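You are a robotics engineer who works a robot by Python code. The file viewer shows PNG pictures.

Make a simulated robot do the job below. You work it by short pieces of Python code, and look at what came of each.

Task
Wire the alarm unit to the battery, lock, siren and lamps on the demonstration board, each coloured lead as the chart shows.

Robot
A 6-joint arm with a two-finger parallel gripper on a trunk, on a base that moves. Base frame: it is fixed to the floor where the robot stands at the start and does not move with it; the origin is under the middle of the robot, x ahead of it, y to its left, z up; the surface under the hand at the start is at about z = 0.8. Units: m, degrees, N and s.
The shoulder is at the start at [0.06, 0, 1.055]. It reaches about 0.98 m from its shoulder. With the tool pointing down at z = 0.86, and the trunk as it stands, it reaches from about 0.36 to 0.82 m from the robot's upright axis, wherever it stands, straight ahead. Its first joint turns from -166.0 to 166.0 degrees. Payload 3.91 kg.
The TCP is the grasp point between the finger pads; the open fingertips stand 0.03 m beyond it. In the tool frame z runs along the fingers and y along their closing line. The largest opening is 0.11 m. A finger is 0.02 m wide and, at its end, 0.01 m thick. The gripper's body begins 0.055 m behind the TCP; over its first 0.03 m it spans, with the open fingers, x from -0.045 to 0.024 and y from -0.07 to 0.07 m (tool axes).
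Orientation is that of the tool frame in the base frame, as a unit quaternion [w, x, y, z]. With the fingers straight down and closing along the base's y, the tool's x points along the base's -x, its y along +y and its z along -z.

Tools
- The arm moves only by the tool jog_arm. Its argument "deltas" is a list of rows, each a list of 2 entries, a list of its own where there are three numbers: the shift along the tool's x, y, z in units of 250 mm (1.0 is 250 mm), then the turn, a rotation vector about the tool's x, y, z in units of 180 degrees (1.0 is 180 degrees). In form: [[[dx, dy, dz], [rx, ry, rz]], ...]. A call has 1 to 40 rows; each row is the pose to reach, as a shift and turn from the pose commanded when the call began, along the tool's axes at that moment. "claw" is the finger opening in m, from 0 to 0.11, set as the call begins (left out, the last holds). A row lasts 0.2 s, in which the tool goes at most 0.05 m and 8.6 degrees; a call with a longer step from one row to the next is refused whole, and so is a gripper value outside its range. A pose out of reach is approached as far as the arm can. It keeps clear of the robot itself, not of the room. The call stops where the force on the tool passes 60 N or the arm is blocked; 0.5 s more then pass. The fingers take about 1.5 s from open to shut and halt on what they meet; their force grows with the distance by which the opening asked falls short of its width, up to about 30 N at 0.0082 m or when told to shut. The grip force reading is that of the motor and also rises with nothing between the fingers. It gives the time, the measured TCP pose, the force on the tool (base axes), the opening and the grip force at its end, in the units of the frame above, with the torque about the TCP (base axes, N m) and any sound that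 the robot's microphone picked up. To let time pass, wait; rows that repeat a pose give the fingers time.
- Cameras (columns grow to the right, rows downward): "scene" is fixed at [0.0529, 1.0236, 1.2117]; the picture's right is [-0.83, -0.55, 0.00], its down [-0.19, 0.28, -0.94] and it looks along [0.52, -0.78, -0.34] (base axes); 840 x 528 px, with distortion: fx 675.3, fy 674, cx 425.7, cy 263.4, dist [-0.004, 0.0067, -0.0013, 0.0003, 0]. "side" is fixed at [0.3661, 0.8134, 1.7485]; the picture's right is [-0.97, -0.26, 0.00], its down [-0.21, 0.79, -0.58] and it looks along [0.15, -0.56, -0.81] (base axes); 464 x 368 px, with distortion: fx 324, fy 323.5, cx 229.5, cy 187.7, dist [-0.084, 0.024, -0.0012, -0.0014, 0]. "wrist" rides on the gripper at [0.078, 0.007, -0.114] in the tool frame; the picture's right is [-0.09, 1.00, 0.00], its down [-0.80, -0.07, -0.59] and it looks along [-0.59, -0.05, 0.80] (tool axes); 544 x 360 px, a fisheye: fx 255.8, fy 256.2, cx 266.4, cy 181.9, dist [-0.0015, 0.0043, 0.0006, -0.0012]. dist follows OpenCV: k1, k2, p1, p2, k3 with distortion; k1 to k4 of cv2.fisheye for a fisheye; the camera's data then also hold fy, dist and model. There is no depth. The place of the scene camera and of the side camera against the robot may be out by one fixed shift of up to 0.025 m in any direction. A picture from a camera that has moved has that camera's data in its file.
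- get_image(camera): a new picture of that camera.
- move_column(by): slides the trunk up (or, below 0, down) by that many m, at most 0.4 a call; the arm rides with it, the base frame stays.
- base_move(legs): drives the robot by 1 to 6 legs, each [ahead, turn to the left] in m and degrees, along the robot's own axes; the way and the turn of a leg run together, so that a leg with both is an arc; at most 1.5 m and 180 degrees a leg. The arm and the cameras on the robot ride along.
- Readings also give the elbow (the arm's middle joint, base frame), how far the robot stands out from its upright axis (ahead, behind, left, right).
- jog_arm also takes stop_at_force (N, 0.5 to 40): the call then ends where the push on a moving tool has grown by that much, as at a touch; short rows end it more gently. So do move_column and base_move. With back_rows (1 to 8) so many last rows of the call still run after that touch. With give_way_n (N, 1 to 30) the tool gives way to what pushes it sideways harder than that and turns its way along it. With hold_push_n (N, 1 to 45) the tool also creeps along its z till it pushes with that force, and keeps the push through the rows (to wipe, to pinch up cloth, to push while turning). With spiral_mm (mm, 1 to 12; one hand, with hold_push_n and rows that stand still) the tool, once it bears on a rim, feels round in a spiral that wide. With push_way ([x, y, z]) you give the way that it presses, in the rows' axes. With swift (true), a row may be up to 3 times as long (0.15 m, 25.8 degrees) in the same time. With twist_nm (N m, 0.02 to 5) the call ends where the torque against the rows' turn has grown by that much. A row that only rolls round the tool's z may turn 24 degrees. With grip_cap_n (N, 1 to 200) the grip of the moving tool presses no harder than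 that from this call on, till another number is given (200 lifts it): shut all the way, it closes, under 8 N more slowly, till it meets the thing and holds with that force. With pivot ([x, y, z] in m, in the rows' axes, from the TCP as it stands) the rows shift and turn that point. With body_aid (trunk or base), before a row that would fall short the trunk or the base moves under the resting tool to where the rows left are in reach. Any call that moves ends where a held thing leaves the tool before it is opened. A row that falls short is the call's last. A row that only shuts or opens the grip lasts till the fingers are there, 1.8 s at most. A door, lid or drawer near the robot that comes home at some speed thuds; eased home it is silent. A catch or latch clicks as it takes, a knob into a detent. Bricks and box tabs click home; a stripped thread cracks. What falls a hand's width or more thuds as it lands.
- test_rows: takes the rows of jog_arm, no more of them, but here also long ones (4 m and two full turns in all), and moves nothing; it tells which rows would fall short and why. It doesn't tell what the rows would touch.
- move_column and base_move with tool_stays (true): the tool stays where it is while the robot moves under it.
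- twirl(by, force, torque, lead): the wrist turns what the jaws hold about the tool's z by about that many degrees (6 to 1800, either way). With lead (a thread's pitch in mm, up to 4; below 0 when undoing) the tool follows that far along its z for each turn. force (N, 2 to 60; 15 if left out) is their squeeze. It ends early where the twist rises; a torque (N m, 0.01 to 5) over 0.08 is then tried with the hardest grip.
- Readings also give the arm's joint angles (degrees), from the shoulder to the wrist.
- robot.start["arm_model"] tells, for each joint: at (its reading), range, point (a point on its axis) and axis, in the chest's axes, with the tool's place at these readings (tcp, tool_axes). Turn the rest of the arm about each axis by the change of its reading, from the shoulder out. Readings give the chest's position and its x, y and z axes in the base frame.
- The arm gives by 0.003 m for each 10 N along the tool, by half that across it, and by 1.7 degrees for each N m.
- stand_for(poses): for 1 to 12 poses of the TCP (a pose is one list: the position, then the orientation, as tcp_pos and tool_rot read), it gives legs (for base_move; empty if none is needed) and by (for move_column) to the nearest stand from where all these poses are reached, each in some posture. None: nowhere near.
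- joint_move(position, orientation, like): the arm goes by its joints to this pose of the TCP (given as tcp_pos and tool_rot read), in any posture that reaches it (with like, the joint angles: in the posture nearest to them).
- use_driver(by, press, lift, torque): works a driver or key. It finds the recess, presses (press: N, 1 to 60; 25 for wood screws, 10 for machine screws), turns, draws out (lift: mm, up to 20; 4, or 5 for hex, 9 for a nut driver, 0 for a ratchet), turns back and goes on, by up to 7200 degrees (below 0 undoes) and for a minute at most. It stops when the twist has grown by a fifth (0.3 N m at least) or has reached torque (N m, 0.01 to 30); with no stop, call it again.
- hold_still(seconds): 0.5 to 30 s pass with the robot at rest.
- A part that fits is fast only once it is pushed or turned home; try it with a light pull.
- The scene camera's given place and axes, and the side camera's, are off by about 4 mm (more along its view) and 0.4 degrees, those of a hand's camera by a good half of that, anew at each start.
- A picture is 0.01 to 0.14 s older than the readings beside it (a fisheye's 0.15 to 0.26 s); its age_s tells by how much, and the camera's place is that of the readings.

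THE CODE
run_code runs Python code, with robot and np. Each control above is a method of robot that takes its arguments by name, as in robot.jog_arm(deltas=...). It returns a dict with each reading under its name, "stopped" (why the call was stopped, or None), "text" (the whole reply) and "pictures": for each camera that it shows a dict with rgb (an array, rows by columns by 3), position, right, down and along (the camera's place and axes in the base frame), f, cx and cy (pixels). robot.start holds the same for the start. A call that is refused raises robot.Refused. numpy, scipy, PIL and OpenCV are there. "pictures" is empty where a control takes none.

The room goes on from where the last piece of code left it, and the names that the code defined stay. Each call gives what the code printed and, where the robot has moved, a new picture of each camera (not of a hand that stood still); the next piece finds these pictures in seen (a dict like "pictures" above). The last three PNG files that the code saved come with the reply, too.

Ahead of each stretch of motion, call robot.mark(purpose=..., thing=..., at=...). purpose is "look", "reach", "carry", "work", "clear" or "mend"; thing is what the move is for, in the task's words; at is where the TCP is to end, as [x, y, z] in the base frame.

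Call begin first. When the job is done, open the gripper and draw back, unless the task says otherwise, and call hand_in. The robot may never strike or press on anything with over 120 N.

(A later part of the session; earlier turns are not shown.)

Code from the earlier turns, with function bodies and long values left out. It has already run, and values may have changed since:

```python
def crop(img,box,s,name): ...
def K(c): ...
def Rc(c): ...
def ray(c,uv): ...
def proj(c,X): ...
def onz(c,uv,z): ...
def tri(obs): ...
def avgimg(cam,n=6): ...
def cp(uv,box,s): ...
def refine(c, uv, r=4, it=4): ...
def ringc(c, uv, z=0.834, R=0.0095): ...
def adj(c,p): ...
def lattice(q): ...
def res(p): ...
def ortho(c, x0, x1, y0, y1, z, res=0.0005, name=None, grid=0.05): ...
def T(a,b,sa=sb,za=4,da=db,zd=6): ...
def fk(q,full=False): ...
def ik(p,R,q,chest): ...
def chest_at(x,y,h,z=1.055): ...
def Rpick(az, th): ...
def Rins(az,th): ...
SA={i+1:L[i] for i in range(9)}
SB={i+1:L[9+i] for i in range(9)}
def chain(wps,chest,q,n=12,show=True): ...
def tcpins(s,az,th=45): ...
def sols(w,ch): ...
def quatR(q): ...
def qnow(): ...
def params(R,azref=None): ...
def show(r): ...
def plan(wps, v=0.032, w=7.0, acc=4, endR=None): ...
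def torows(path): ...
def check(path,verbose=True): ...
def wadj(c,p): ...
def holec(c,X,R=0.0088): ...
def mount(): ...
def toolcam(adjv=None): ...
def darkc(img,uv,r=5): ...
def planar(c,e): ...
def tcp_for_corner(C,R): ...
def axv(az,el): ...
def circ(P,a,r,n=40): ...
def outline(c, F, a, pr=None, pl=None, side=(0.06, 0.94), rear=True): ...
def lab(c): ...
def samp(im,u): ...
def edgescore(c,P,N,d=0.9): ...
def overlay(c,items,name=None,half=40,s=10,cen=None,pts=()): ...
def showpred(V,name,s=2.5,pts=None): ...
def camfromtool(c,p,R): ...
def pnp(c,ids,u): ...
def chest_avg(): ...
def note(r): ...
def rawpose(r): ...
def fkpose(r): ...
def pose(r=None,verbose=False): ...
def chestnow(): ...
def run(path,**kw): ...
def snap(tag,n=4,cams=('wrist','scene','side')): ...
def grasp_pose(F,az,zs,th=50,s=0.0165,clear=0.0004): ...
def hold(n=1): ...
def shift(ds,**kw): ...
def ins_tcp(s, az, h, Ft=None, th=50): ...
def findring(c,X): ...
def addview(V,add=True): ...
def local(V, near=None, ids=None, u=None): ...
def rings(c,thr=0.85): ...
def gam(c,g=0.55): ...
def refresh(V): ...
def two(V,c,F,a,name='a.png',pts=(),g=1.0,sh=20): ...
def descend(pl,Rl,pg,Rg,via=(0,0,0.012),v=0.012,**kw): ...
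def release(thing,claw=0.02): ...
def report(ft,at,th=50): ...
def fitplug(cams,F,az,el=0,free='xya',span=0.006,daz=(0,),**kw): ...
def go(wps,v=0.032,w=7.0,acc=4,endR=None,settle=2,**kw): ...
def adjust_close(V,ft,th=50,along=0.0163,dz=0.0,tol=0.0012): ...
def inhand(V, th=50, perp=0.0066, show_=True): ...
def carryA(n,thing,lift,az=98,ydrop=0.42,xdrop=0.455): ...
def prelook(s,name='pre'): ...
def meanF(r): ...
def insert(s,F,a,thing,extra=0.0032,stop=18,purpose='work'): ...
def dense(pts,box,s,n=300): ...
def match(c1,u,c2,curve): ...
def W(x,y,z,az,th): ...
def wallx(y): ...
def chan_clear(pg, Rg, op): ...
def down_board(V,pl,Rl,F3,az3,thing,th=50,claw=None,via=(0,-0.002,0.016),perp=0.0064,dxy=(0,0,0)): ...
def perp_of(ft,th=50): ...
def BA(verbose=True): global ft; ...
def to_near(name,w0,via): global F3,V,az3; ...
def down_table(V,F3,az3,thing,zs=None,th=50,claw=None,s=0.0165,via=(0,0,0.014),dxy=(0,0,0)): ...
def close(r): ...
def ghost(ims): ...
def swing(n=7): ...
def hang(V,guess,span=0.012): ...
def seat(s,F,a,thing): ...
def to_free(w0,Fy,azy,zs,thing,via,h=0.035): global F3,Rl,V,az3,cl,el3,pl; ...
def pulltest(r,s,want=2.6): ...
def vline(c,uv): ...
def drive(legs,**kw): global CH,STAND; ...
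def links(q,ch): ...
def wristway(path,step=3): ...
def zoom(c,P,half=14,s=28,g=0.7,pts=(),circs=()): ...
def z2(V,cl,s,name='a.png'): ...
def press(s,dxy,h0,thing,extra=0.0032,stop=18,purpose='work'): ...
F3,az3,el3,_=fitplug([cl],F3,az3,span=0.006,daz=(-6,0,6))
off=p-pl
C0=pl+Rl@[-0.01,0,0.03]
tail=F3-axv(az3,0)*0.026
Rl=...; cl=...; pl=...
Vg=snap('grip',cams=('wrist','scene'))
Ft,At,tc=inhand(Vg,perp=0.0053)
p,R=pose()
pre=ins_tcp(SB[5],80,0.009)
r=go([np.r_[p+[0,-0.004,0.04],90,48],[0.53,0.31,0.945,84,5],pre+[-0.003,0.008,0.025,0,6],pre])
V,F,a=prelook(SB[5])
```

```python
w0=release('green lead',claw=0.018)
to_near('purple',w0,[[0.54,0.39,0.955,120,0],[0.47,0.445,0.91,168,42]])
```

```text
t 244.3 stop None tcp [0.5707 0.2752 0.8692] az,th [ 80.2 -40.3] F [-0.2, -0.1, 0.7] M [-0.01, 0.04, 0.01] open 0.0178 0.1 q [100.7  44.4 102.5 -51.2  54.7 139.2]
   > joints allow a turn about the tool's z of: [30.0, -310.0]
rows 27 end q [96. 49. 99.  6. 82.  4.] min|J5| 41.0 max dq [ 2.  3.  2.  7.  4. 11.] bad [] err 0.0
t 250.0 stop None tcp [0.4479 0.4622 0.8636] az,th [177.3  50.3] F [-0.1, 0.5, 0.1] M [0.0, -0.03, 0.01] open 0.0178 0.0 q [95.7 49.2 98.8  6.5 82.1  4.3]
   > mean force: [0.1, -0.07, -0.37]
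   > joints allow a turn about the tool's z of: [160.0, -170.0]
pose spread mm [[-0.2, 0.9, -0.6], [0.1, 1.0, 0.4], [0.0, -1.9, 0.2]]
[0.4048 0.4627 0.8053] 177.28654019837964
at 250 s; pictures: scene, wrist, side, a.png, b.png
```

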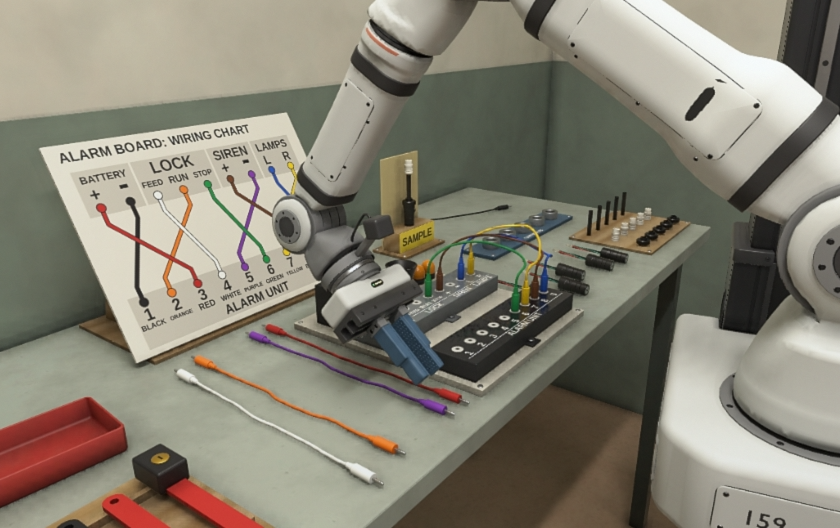

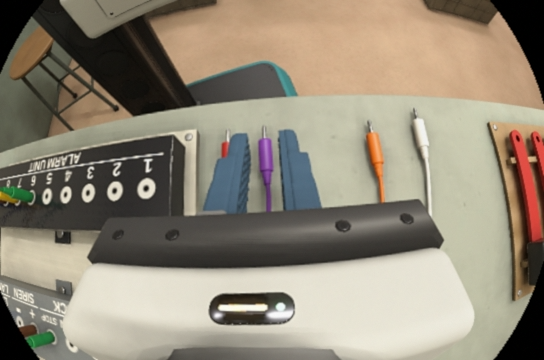

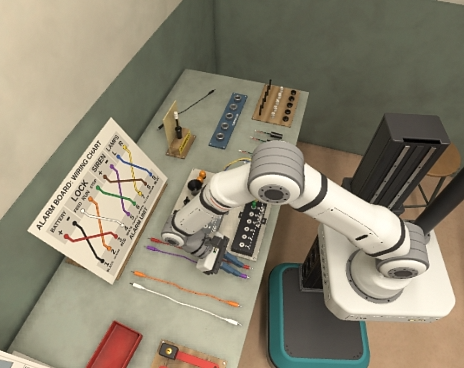

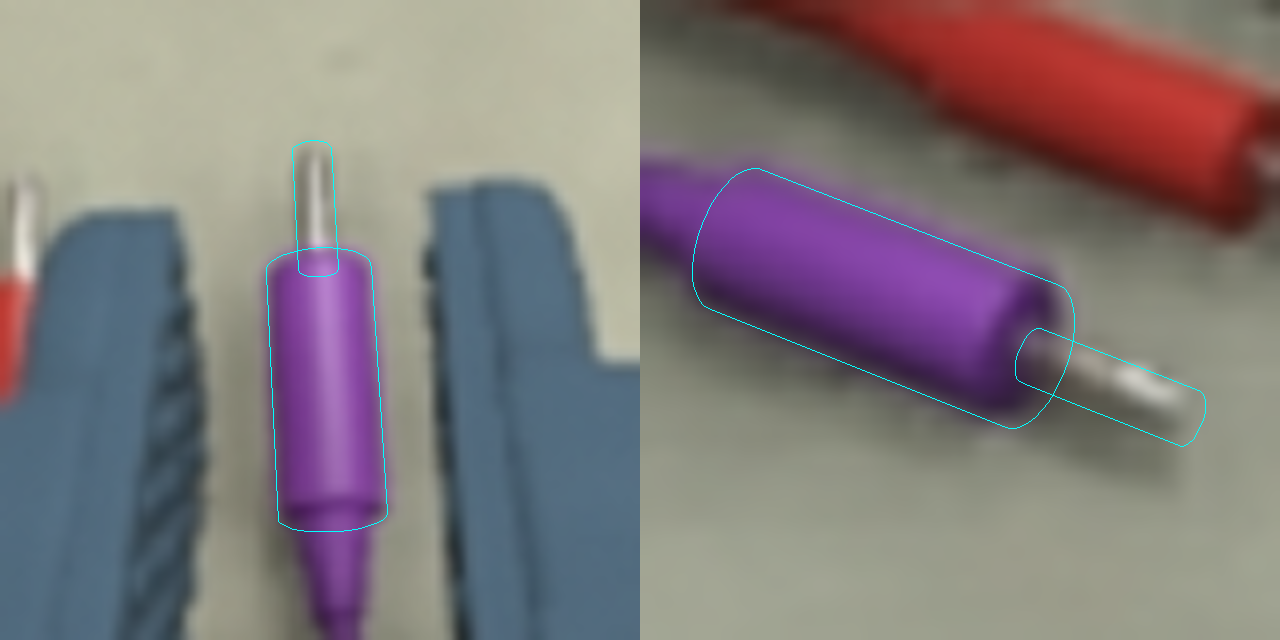

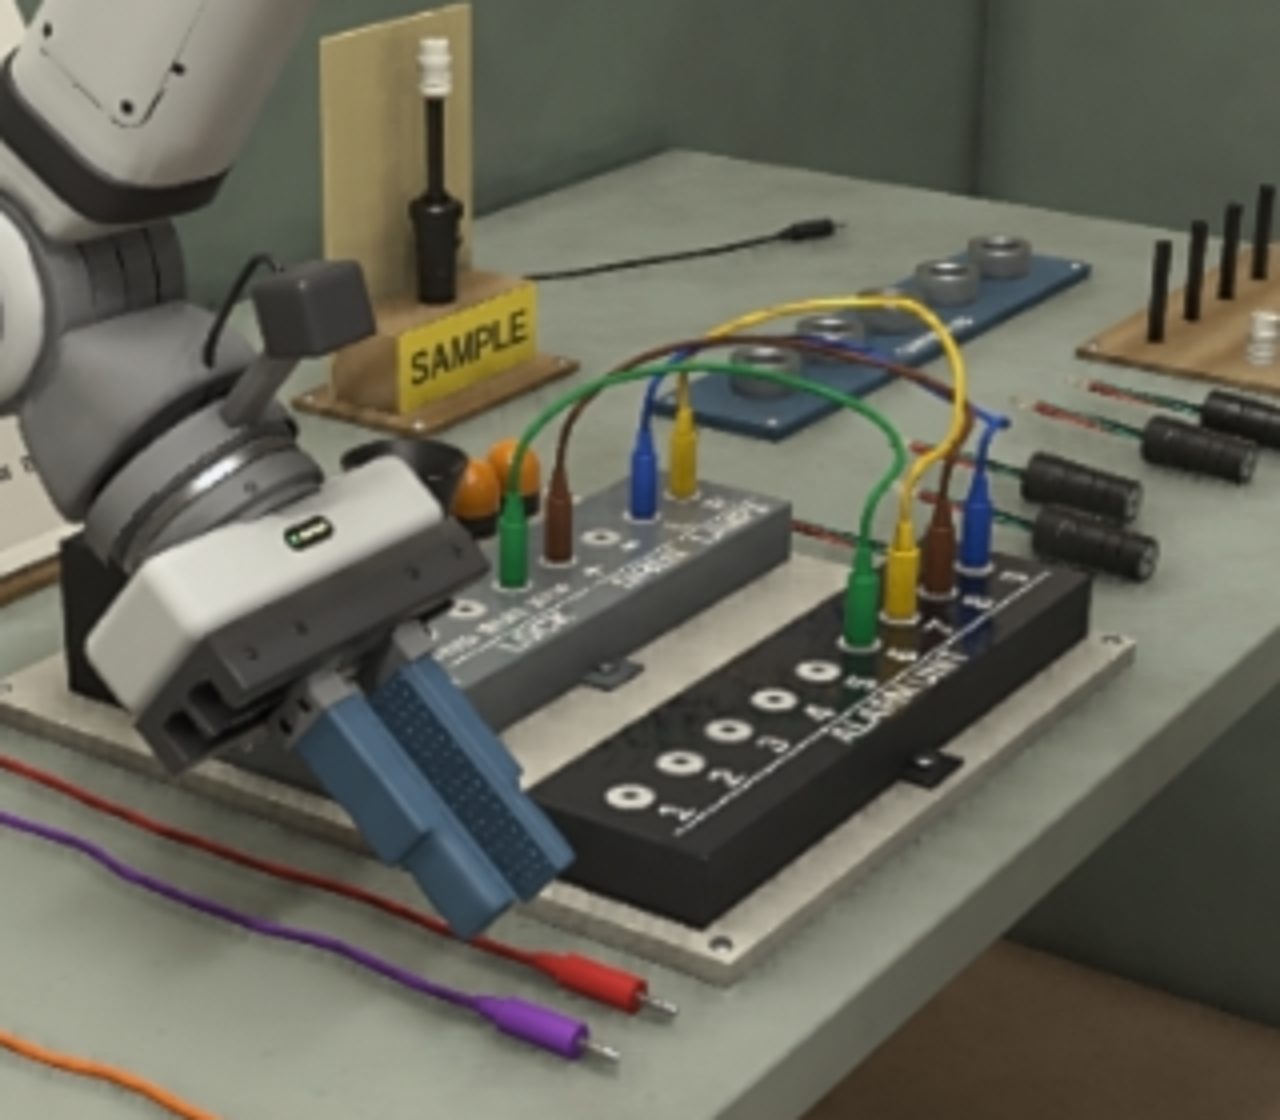

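```python
V,ft,at,r=down_table(V,F3,az3,'purple lead',th=50,dxy=(0.0005,0,0))
if abs(ft[1])<0.002 and perp_of(ft)>0.0045:
    Vg=close(r);Ft,At,tc=inhand(Vg,perp=0.0053);overlay(tc,[(Ft,At)],'b.png')
```

```text
t 251.6 stop None tcp [0.4388 0.4613 0.8272] az,th [177.3  49.6] F [0.1, -0.5, 0.4] M [0.0, -0.04, 0.0] open 0.0178 0.0 q [ 95.6  52.3 100.    6.5  77.1   3.9]
   > mean force: [-0.02, -0.3, -0.34]
   > joints allow a turn about the tool's z of: [160.0, -170.0]
pose spread mm [[0.3, -0.5, -0.3], [0.2, 1.3, 0.5], [-0.5, -0.8, -0.2]]
in tool [0.0052 0.0004 0.0398] [ 0.6478 -0.0147  0.7617] along 17.3 perp 5.3
target [0.4383 0.4612 0.8272] got [0.4388 0.4613 0.8272]
t 252.4 stop None tcp [0.4387 0.4615 0.827 ] az,th [177.3  49.6] F [-0.1, 0.5, 0.5] M [0.03, -0.01, 0.03] open 0.0097 30.0 q [ 95.6  52.3 100.    6.5  77.1   3.9]
   > mean force: [0.29, 0.18, 0.19]
   > joints allow a turn about the tool's z of: [160.0, -170.0]
pose spread mm [[0.1, -0.4, -0.3], [0.4, 1.1, 0.6], [-0.5, -0.7, -0.3]]
in tool [0.0052 0.     0.0399] [0.6428 0.     0.766 ] along 17.4 perp 5.3
at 252 s; pictures: scene, wrist, side, c.png, b.png
```

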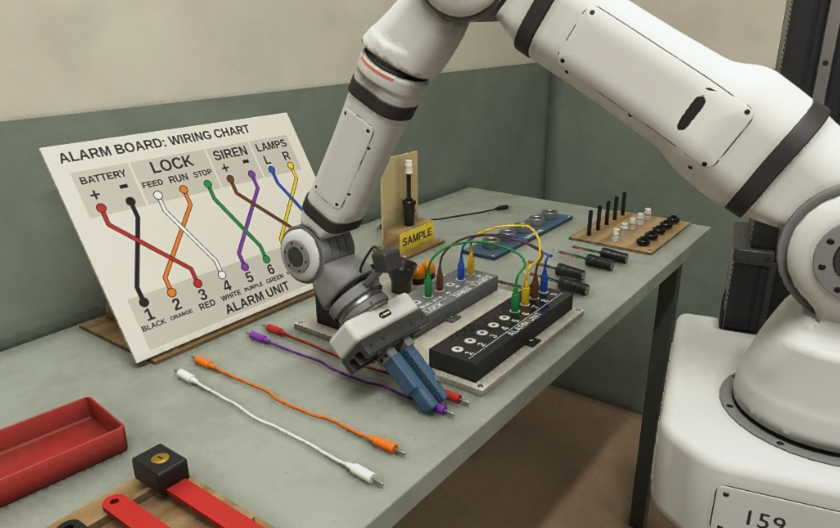

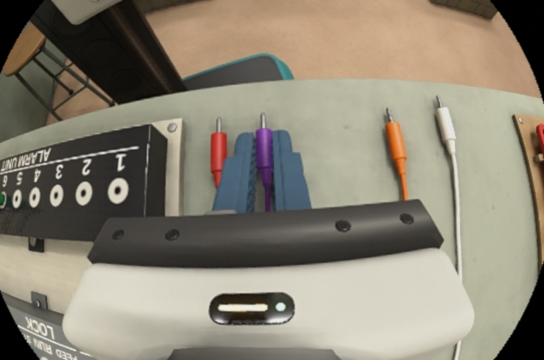

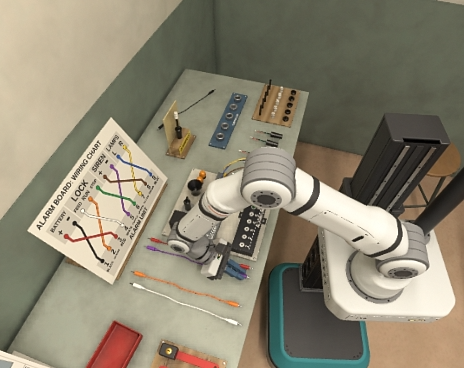

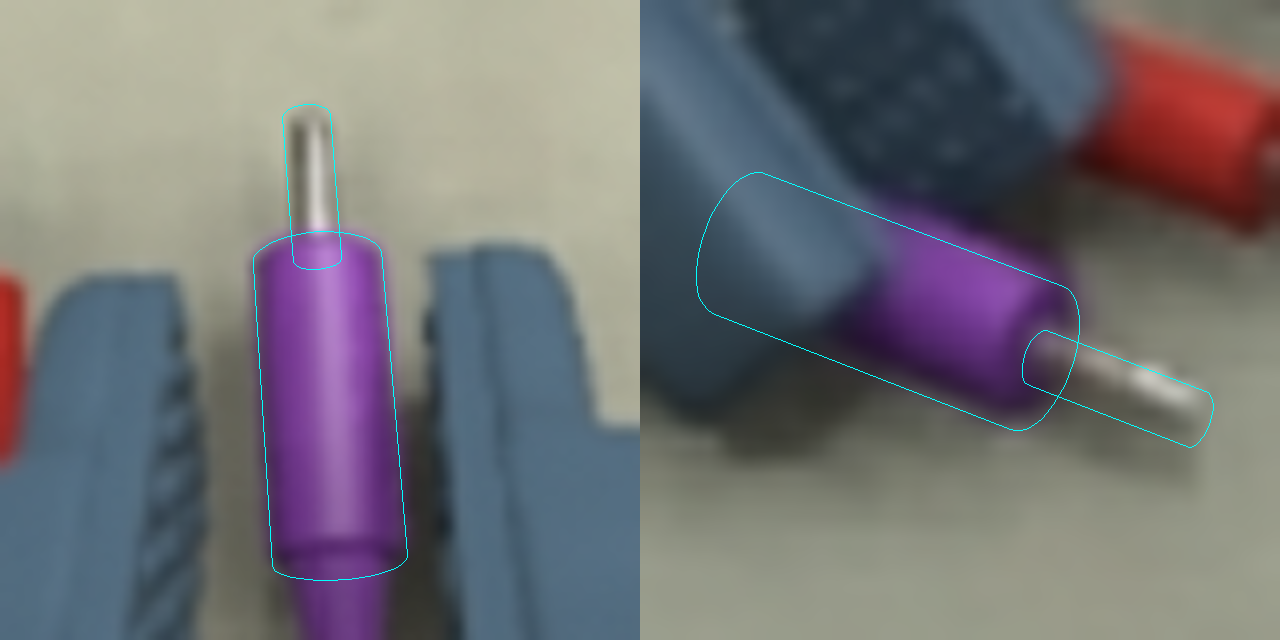

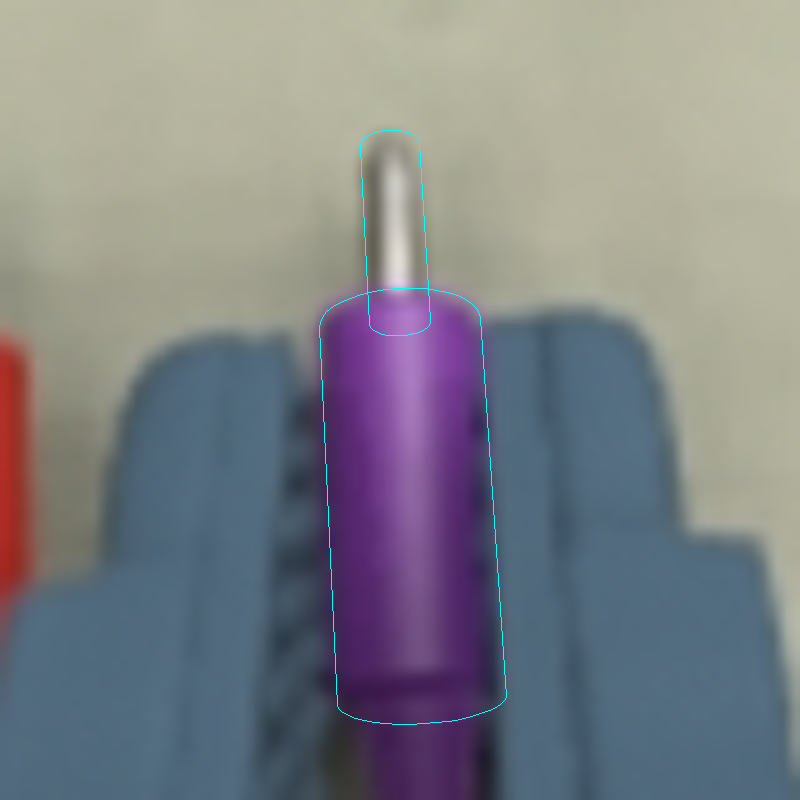

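```python
p,R=pose()
robot.mark(purpose='carry',thing='purple lead',at=ins_tcp(SA[5],98,0.009)[:3].tolist())
r=go([np.r_[p+[0.008,0,0.04],177,48],[0.57,0.47,1.02,160,25],[0.585,0.475,1.14,140,5],[0.515,0.46,1.16,122,-8],[0.487,0.448,1.13,112,-14]],v=0.028,acc=5)
fr=swing()
V=snap('purple hover')
```

```text
rows 26 end q [ 89.   5. 110. -15.  64.  87.] min|J5| 64.0 max dq [1. 4. 5. 4. 3. 8.] bad [] err 0.0
t 257.7 stop None tcp [0.4874 0.4481 1.1304] az,th [112.1 -13.9] F [0.2, 0.3, 0.4] M [0.01, 0.04, -0.03] open 0.0097 29.8 q [ 88.6   5.4 109.4 -15.4  63.8  87.1]
   > mean force: [0.06, 0.18, 0.17]
   > joints allow a turn about the tool's z of: [80.0, -260.0]
pose spread mm [[-0.1, 0.4, -0.9], [0.2, 1.1, 0.3], [-0.1, -1.5, 0.6]]
at 260 s; pictures: scene, wrist, side, a.png, b.png
```

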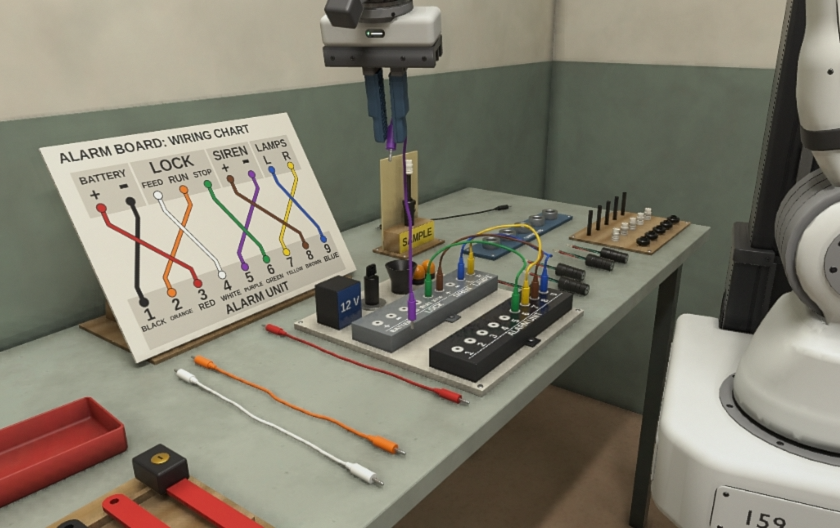

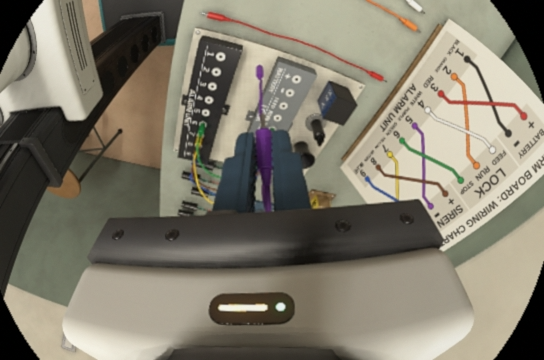

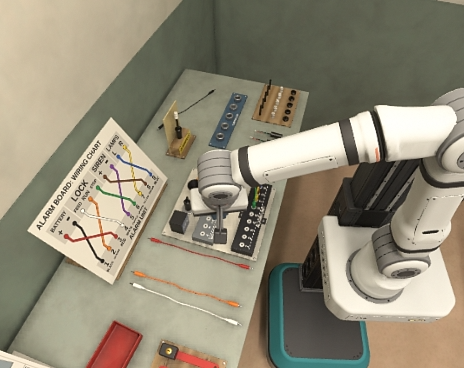

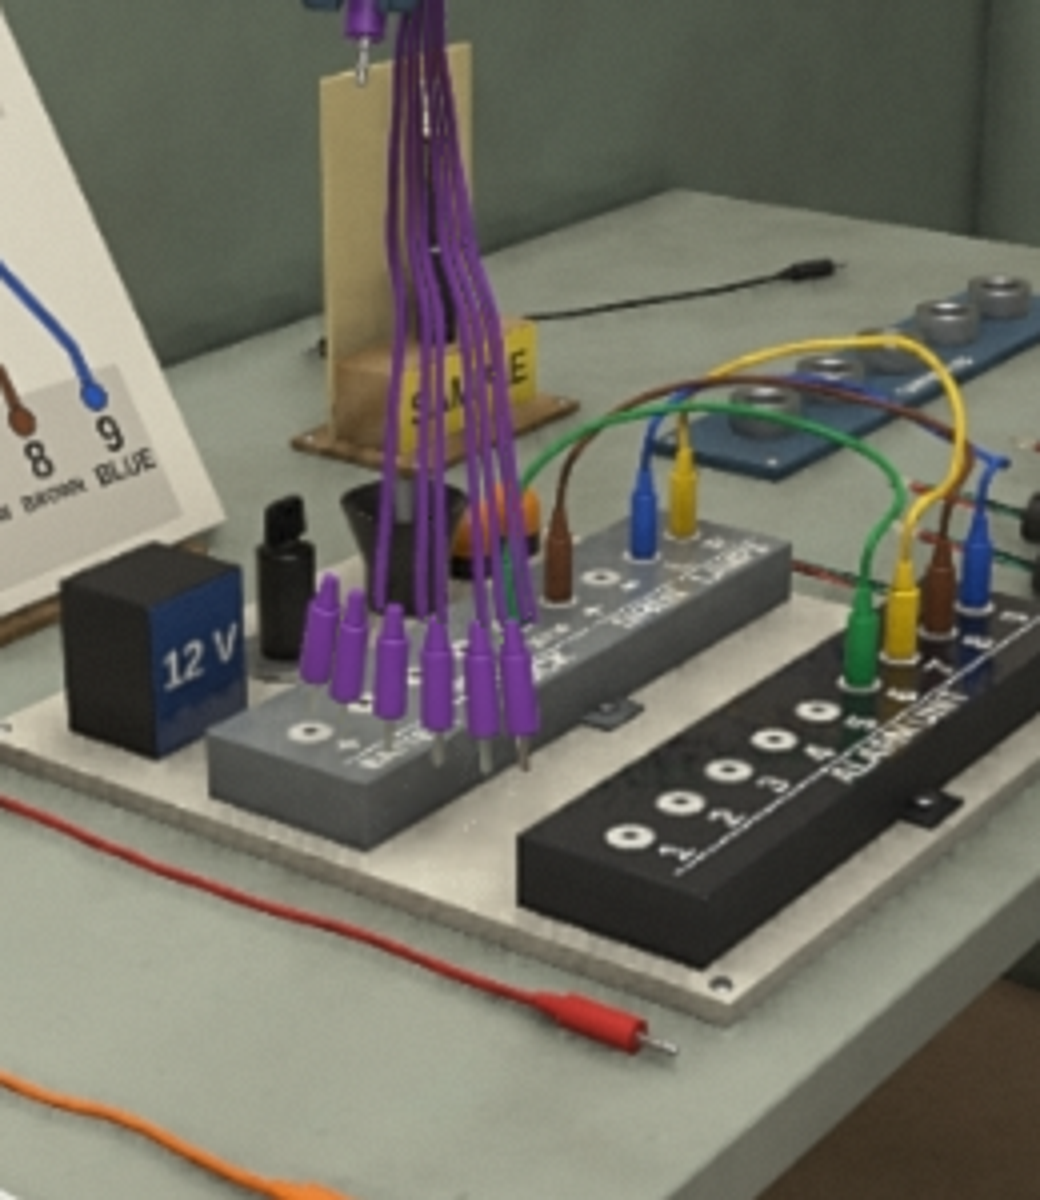

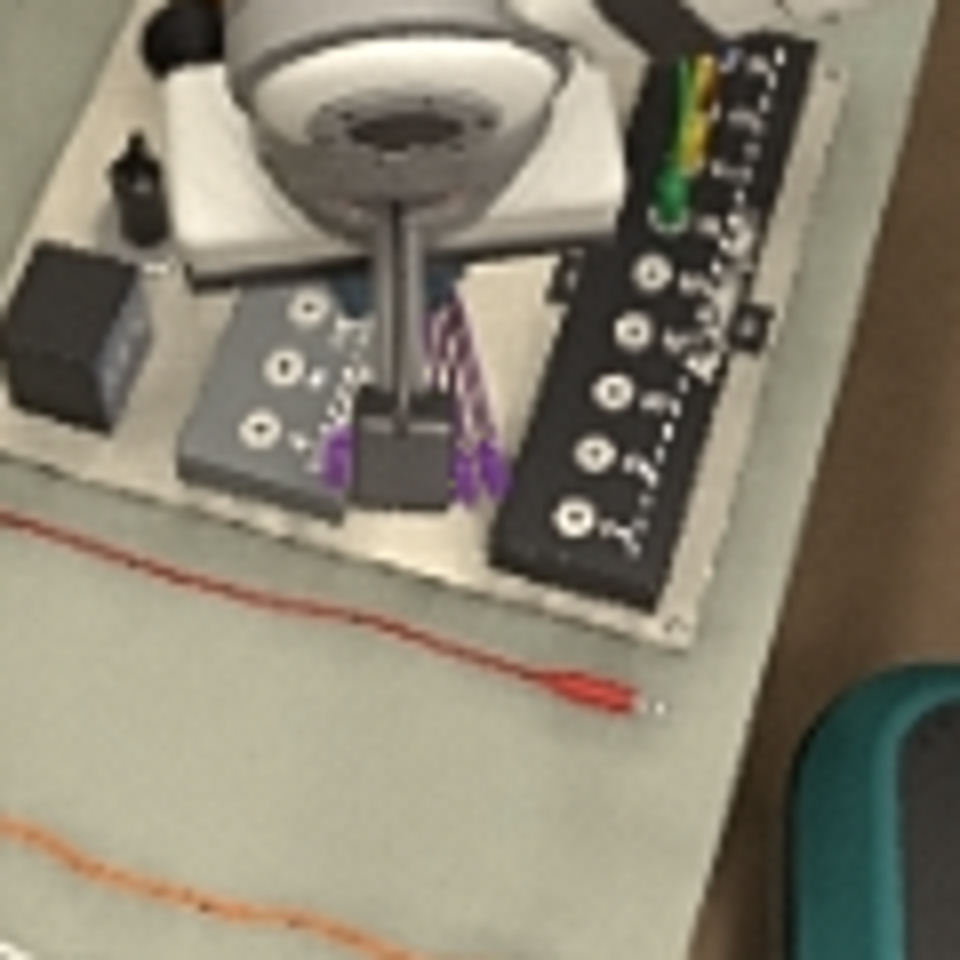

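```python
r=robot.hold_still(seconds=1.0);note(r)
fr=swing()
V=snap('purple hover')
```

```text
pose spread mm [[-0.1, 0.5, -0.8], [0.1, 1.0, 0.1], [-0.0, -1.5, 0.7]]
at 261 s; pictures: scene, wrist, side, a.png, b.png
```

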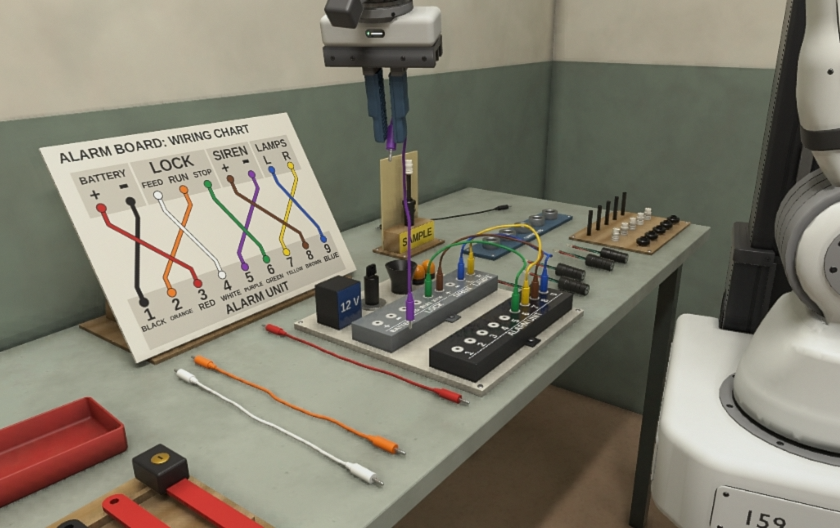

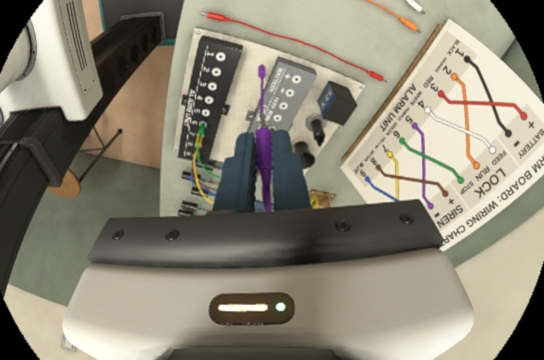

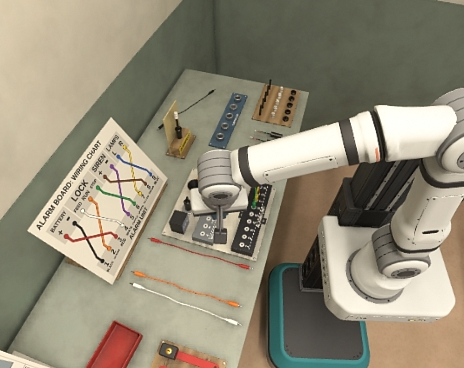

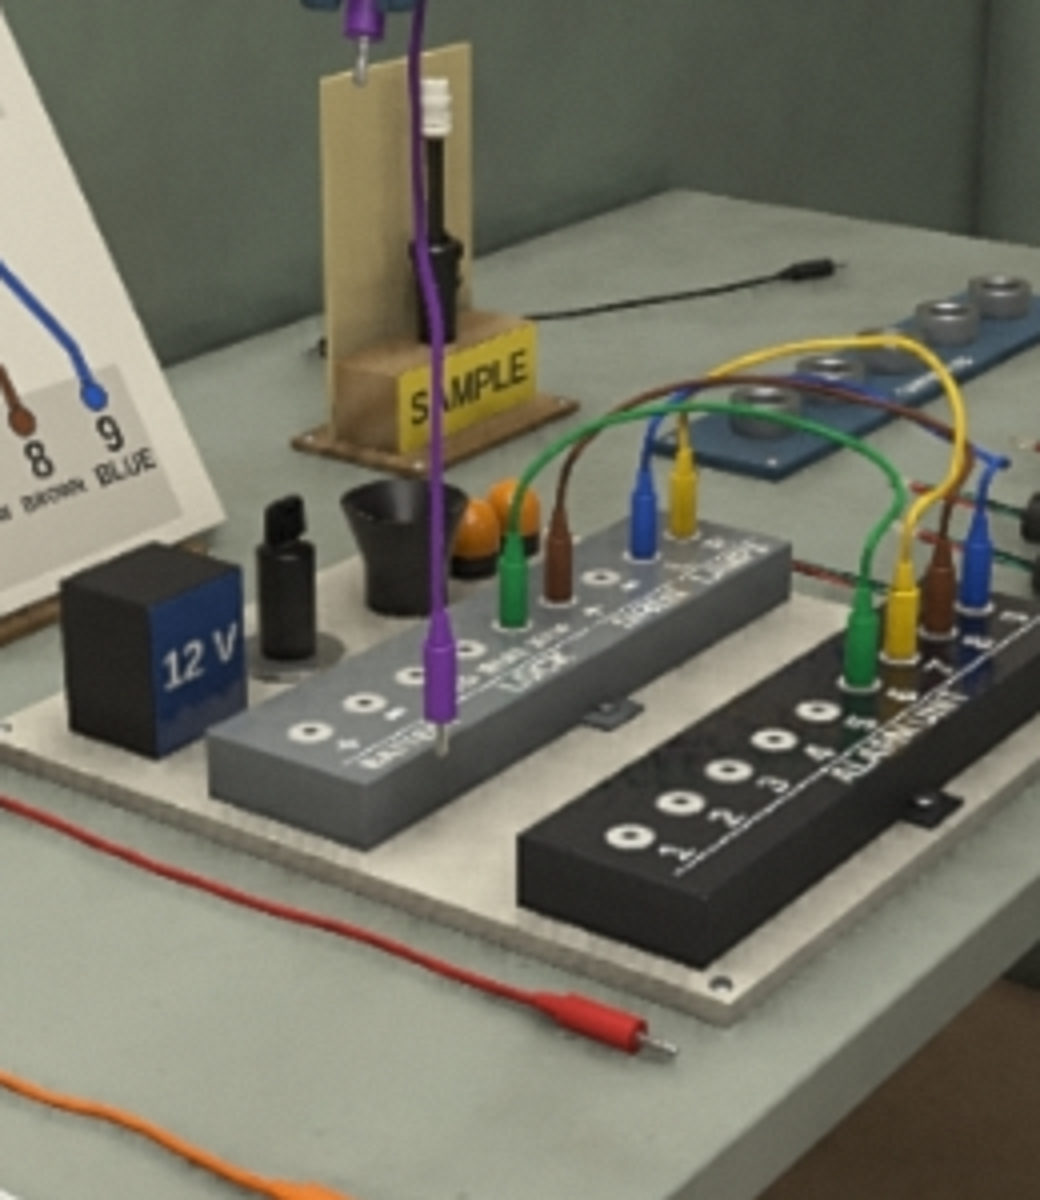

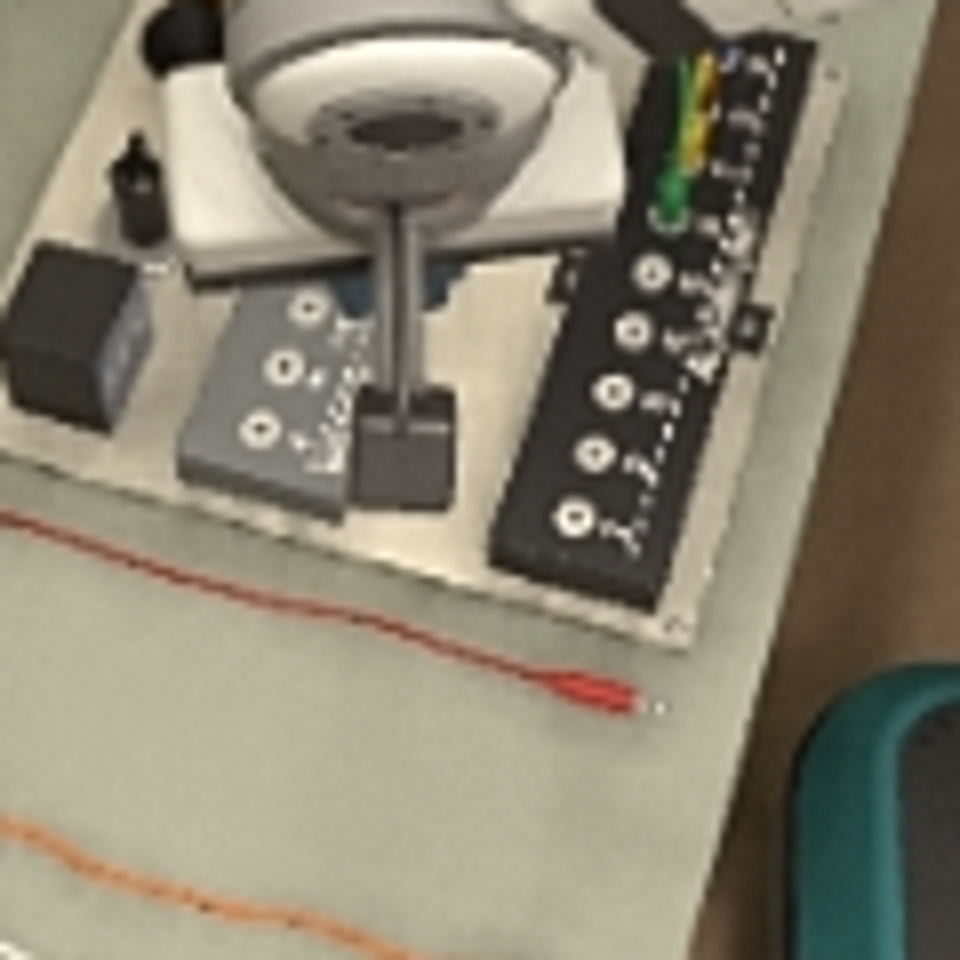

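```python
X,e=tri([(V['S'],(410,319.5)),(V['cw'],(261.7,68))]);print(X,e)
Fh=hang(V,X,span=0.004);off=Fh-V['pose'][0]
```

```text
[0.5066 0.3858 0.8633] [array([-0.1,  0. ]), array([-0.1,  0. ])]
hanging face [0.5054 0.3879 0.8659] rel [ 0.018  -0.0603 -0.2646]
at 261 s; pictures: b.png
```

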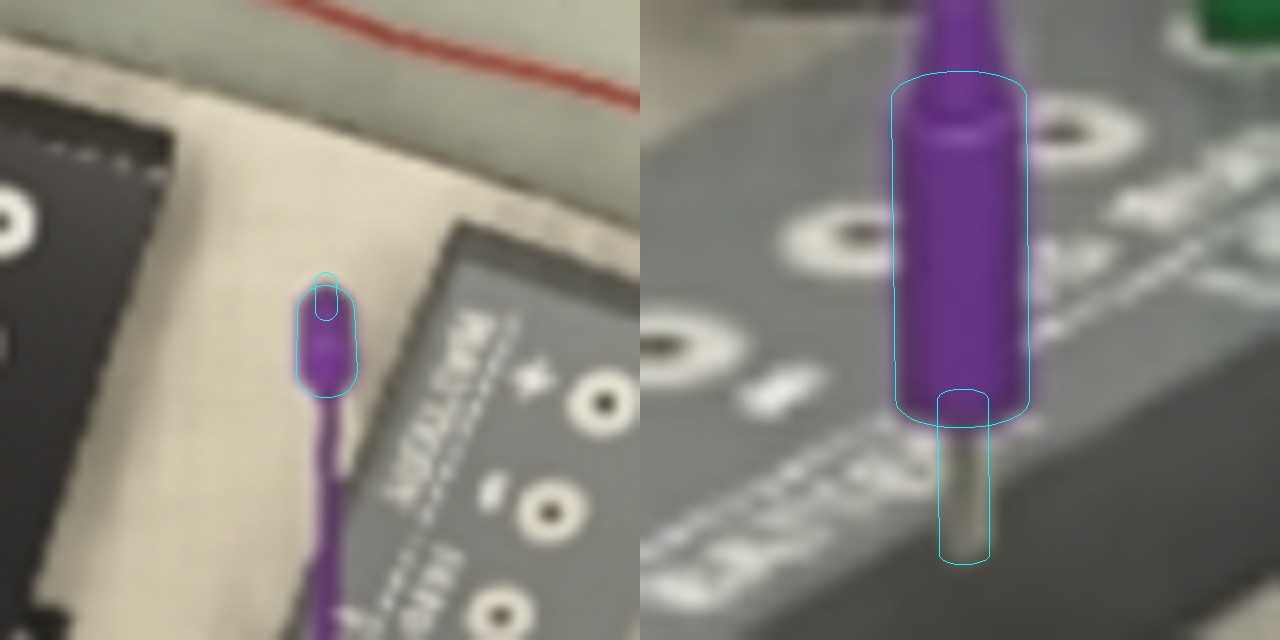

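```python
pre=ins_tcp(SA[5],98,0.009);print(pre)
robot.mark(purpose='carry',thing='purple lead',at=pre[:3].tolist())
r=go([[0.487,0.449,1.085,112,-14],[0.483,0.404,1.03,108,-22],[0.469,0.342,0.978,104,-32],[0.465,0.298,0.922,100,-38],[0.449,0.283,0.899,98,-40],pre],v=0.024,acc=5)
V,F,a=prelook(SA[5])
```

```text
[  0.4335   0.2828   0.893   98.     -40.    ]
rows 21 end q [ 99.  28. 135. -76.  41. 154.] min|J5| 41.0 max dq [1. 3. 2. 5. 3. 6.] bad [] err 0.0
t 265.7 stop None tcp [0.4334 0.2832 0.8922] az,th [ 98.1 -39.9] F [0.0, 0.3, -0.3] M [0.01, -0.01, 0.03] open 0.0097 29.6 q [ 99.2  27.6 135.5 -75.9  41.2 153.6]
   > mean force: [-0.46, -0.22, 0.02]
   > joints allow a turn about the tool's z of: [10.0, -320.0]
pose spread mm [[0.3, 0.1, -0.6], [-0.5, 1.1, 0.3], [0.2, -1.3, 0.3]]
local corr mm [-0.39 -0.91  0.38] deg [-0.02 -0.05  0.04] n 7 res 0.19
socket-tip mm [ 0.5  0.5 -8.5] [-0.0037  0.0009 -1.    ]
at 266 s; pictures: scene, wrist, side, a.png, b.png
```

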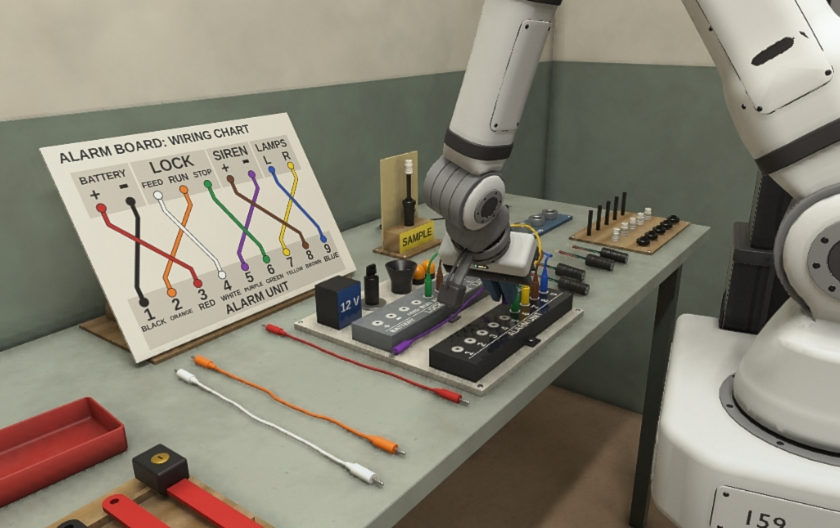

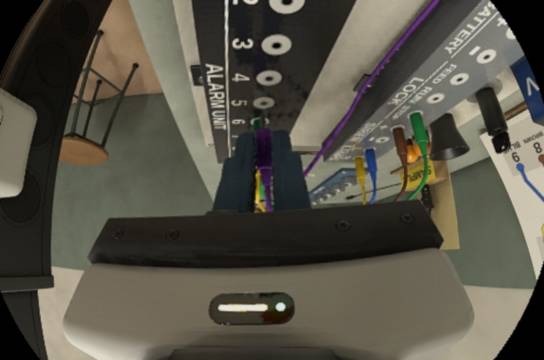

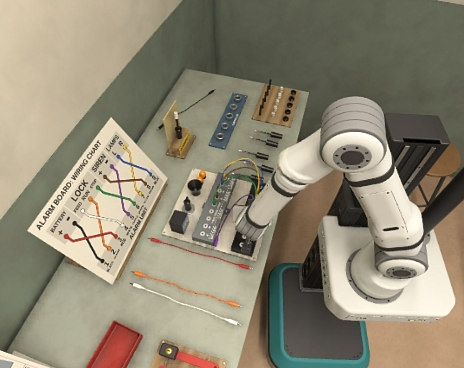

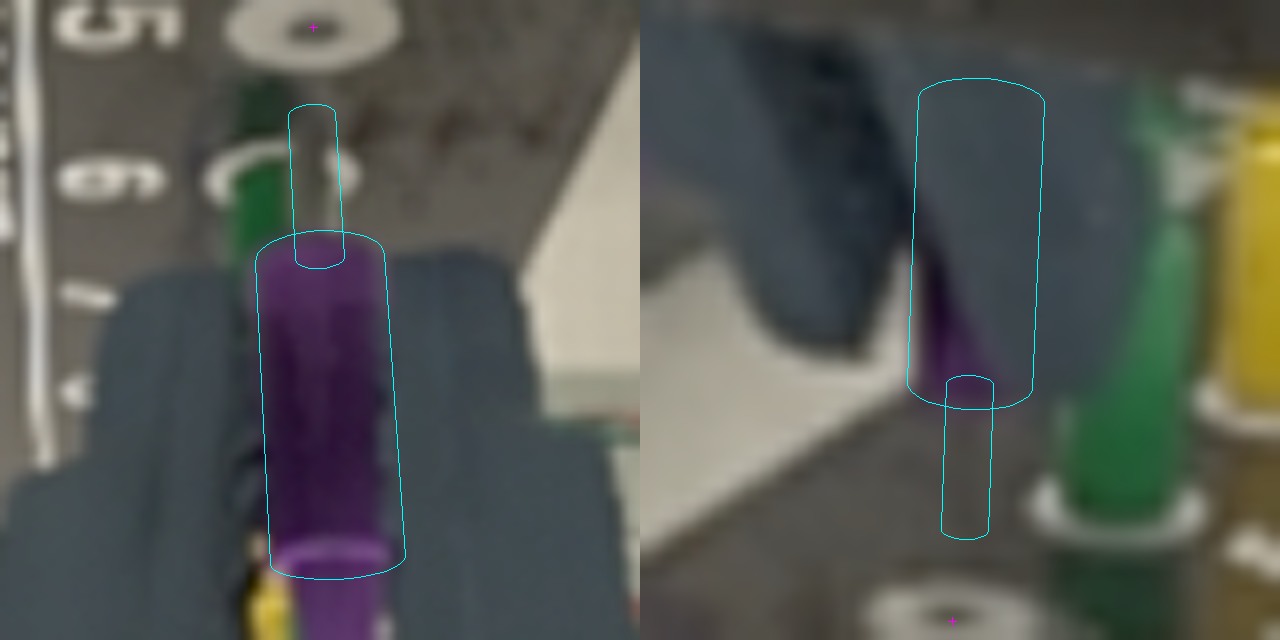

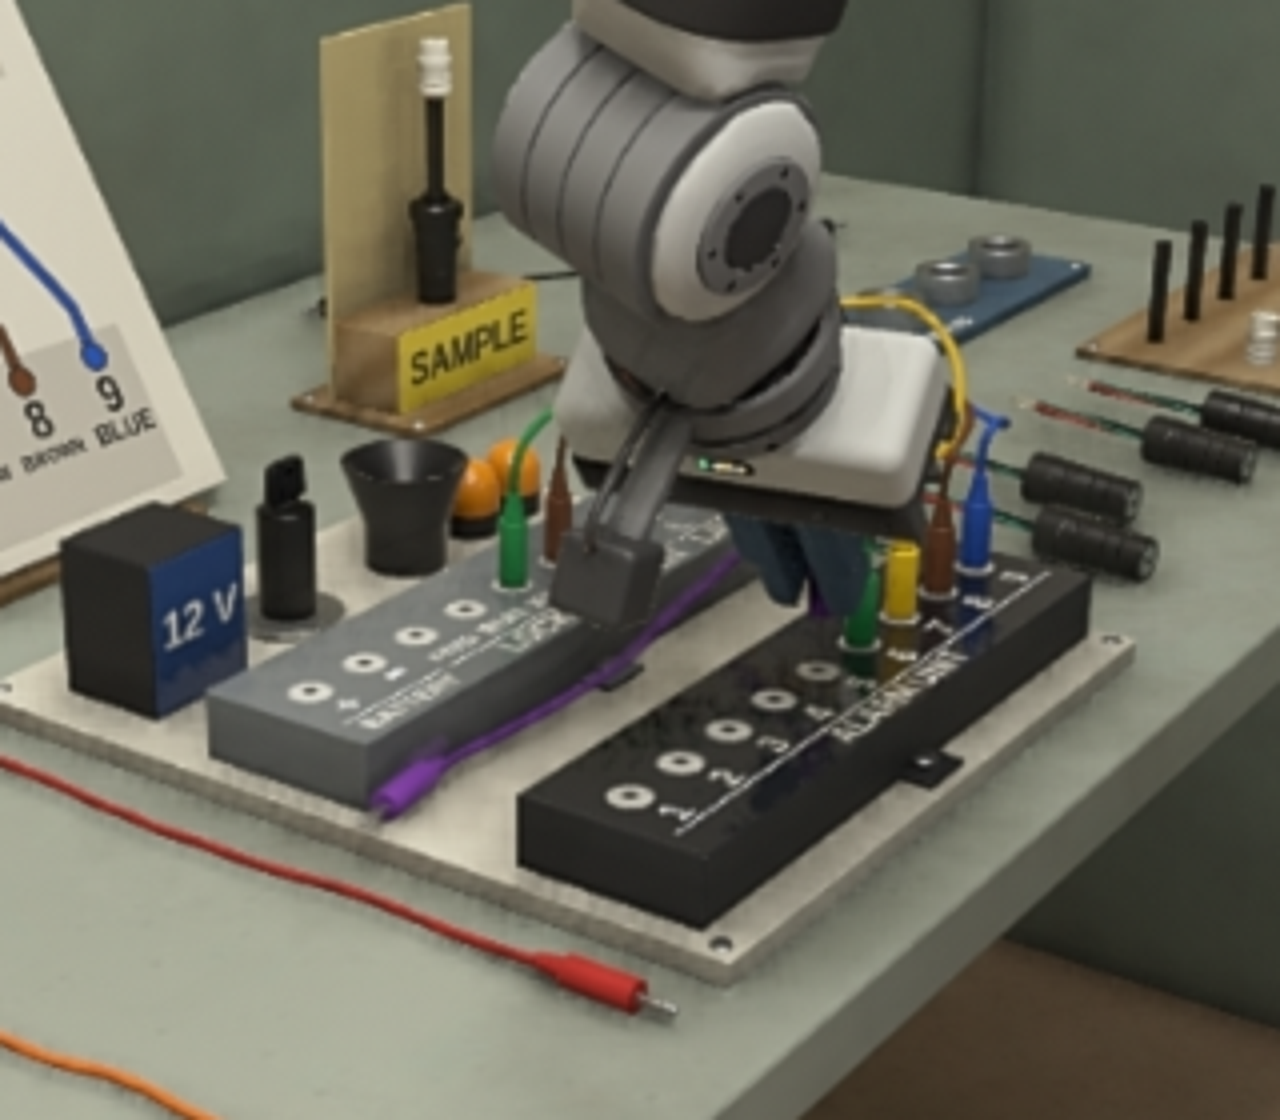

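```python
pl,Rl,cl=local(V)
crop(V['wrist']['rgb'],(280,0,520,180),5,'a.png')
crop(V['scene']['rgb'],(380,270,520,370),9,'b.png')
crop(V['side']['rgb'],(195,180,265,260),12,'c.png')
```

```text
local corr mm [-0.39 -0.91  0.38] deg [-0.02 -0.05  0.04] n 7 res 0.19
at 266 s; pictures: a.png, b.png, c.png
```

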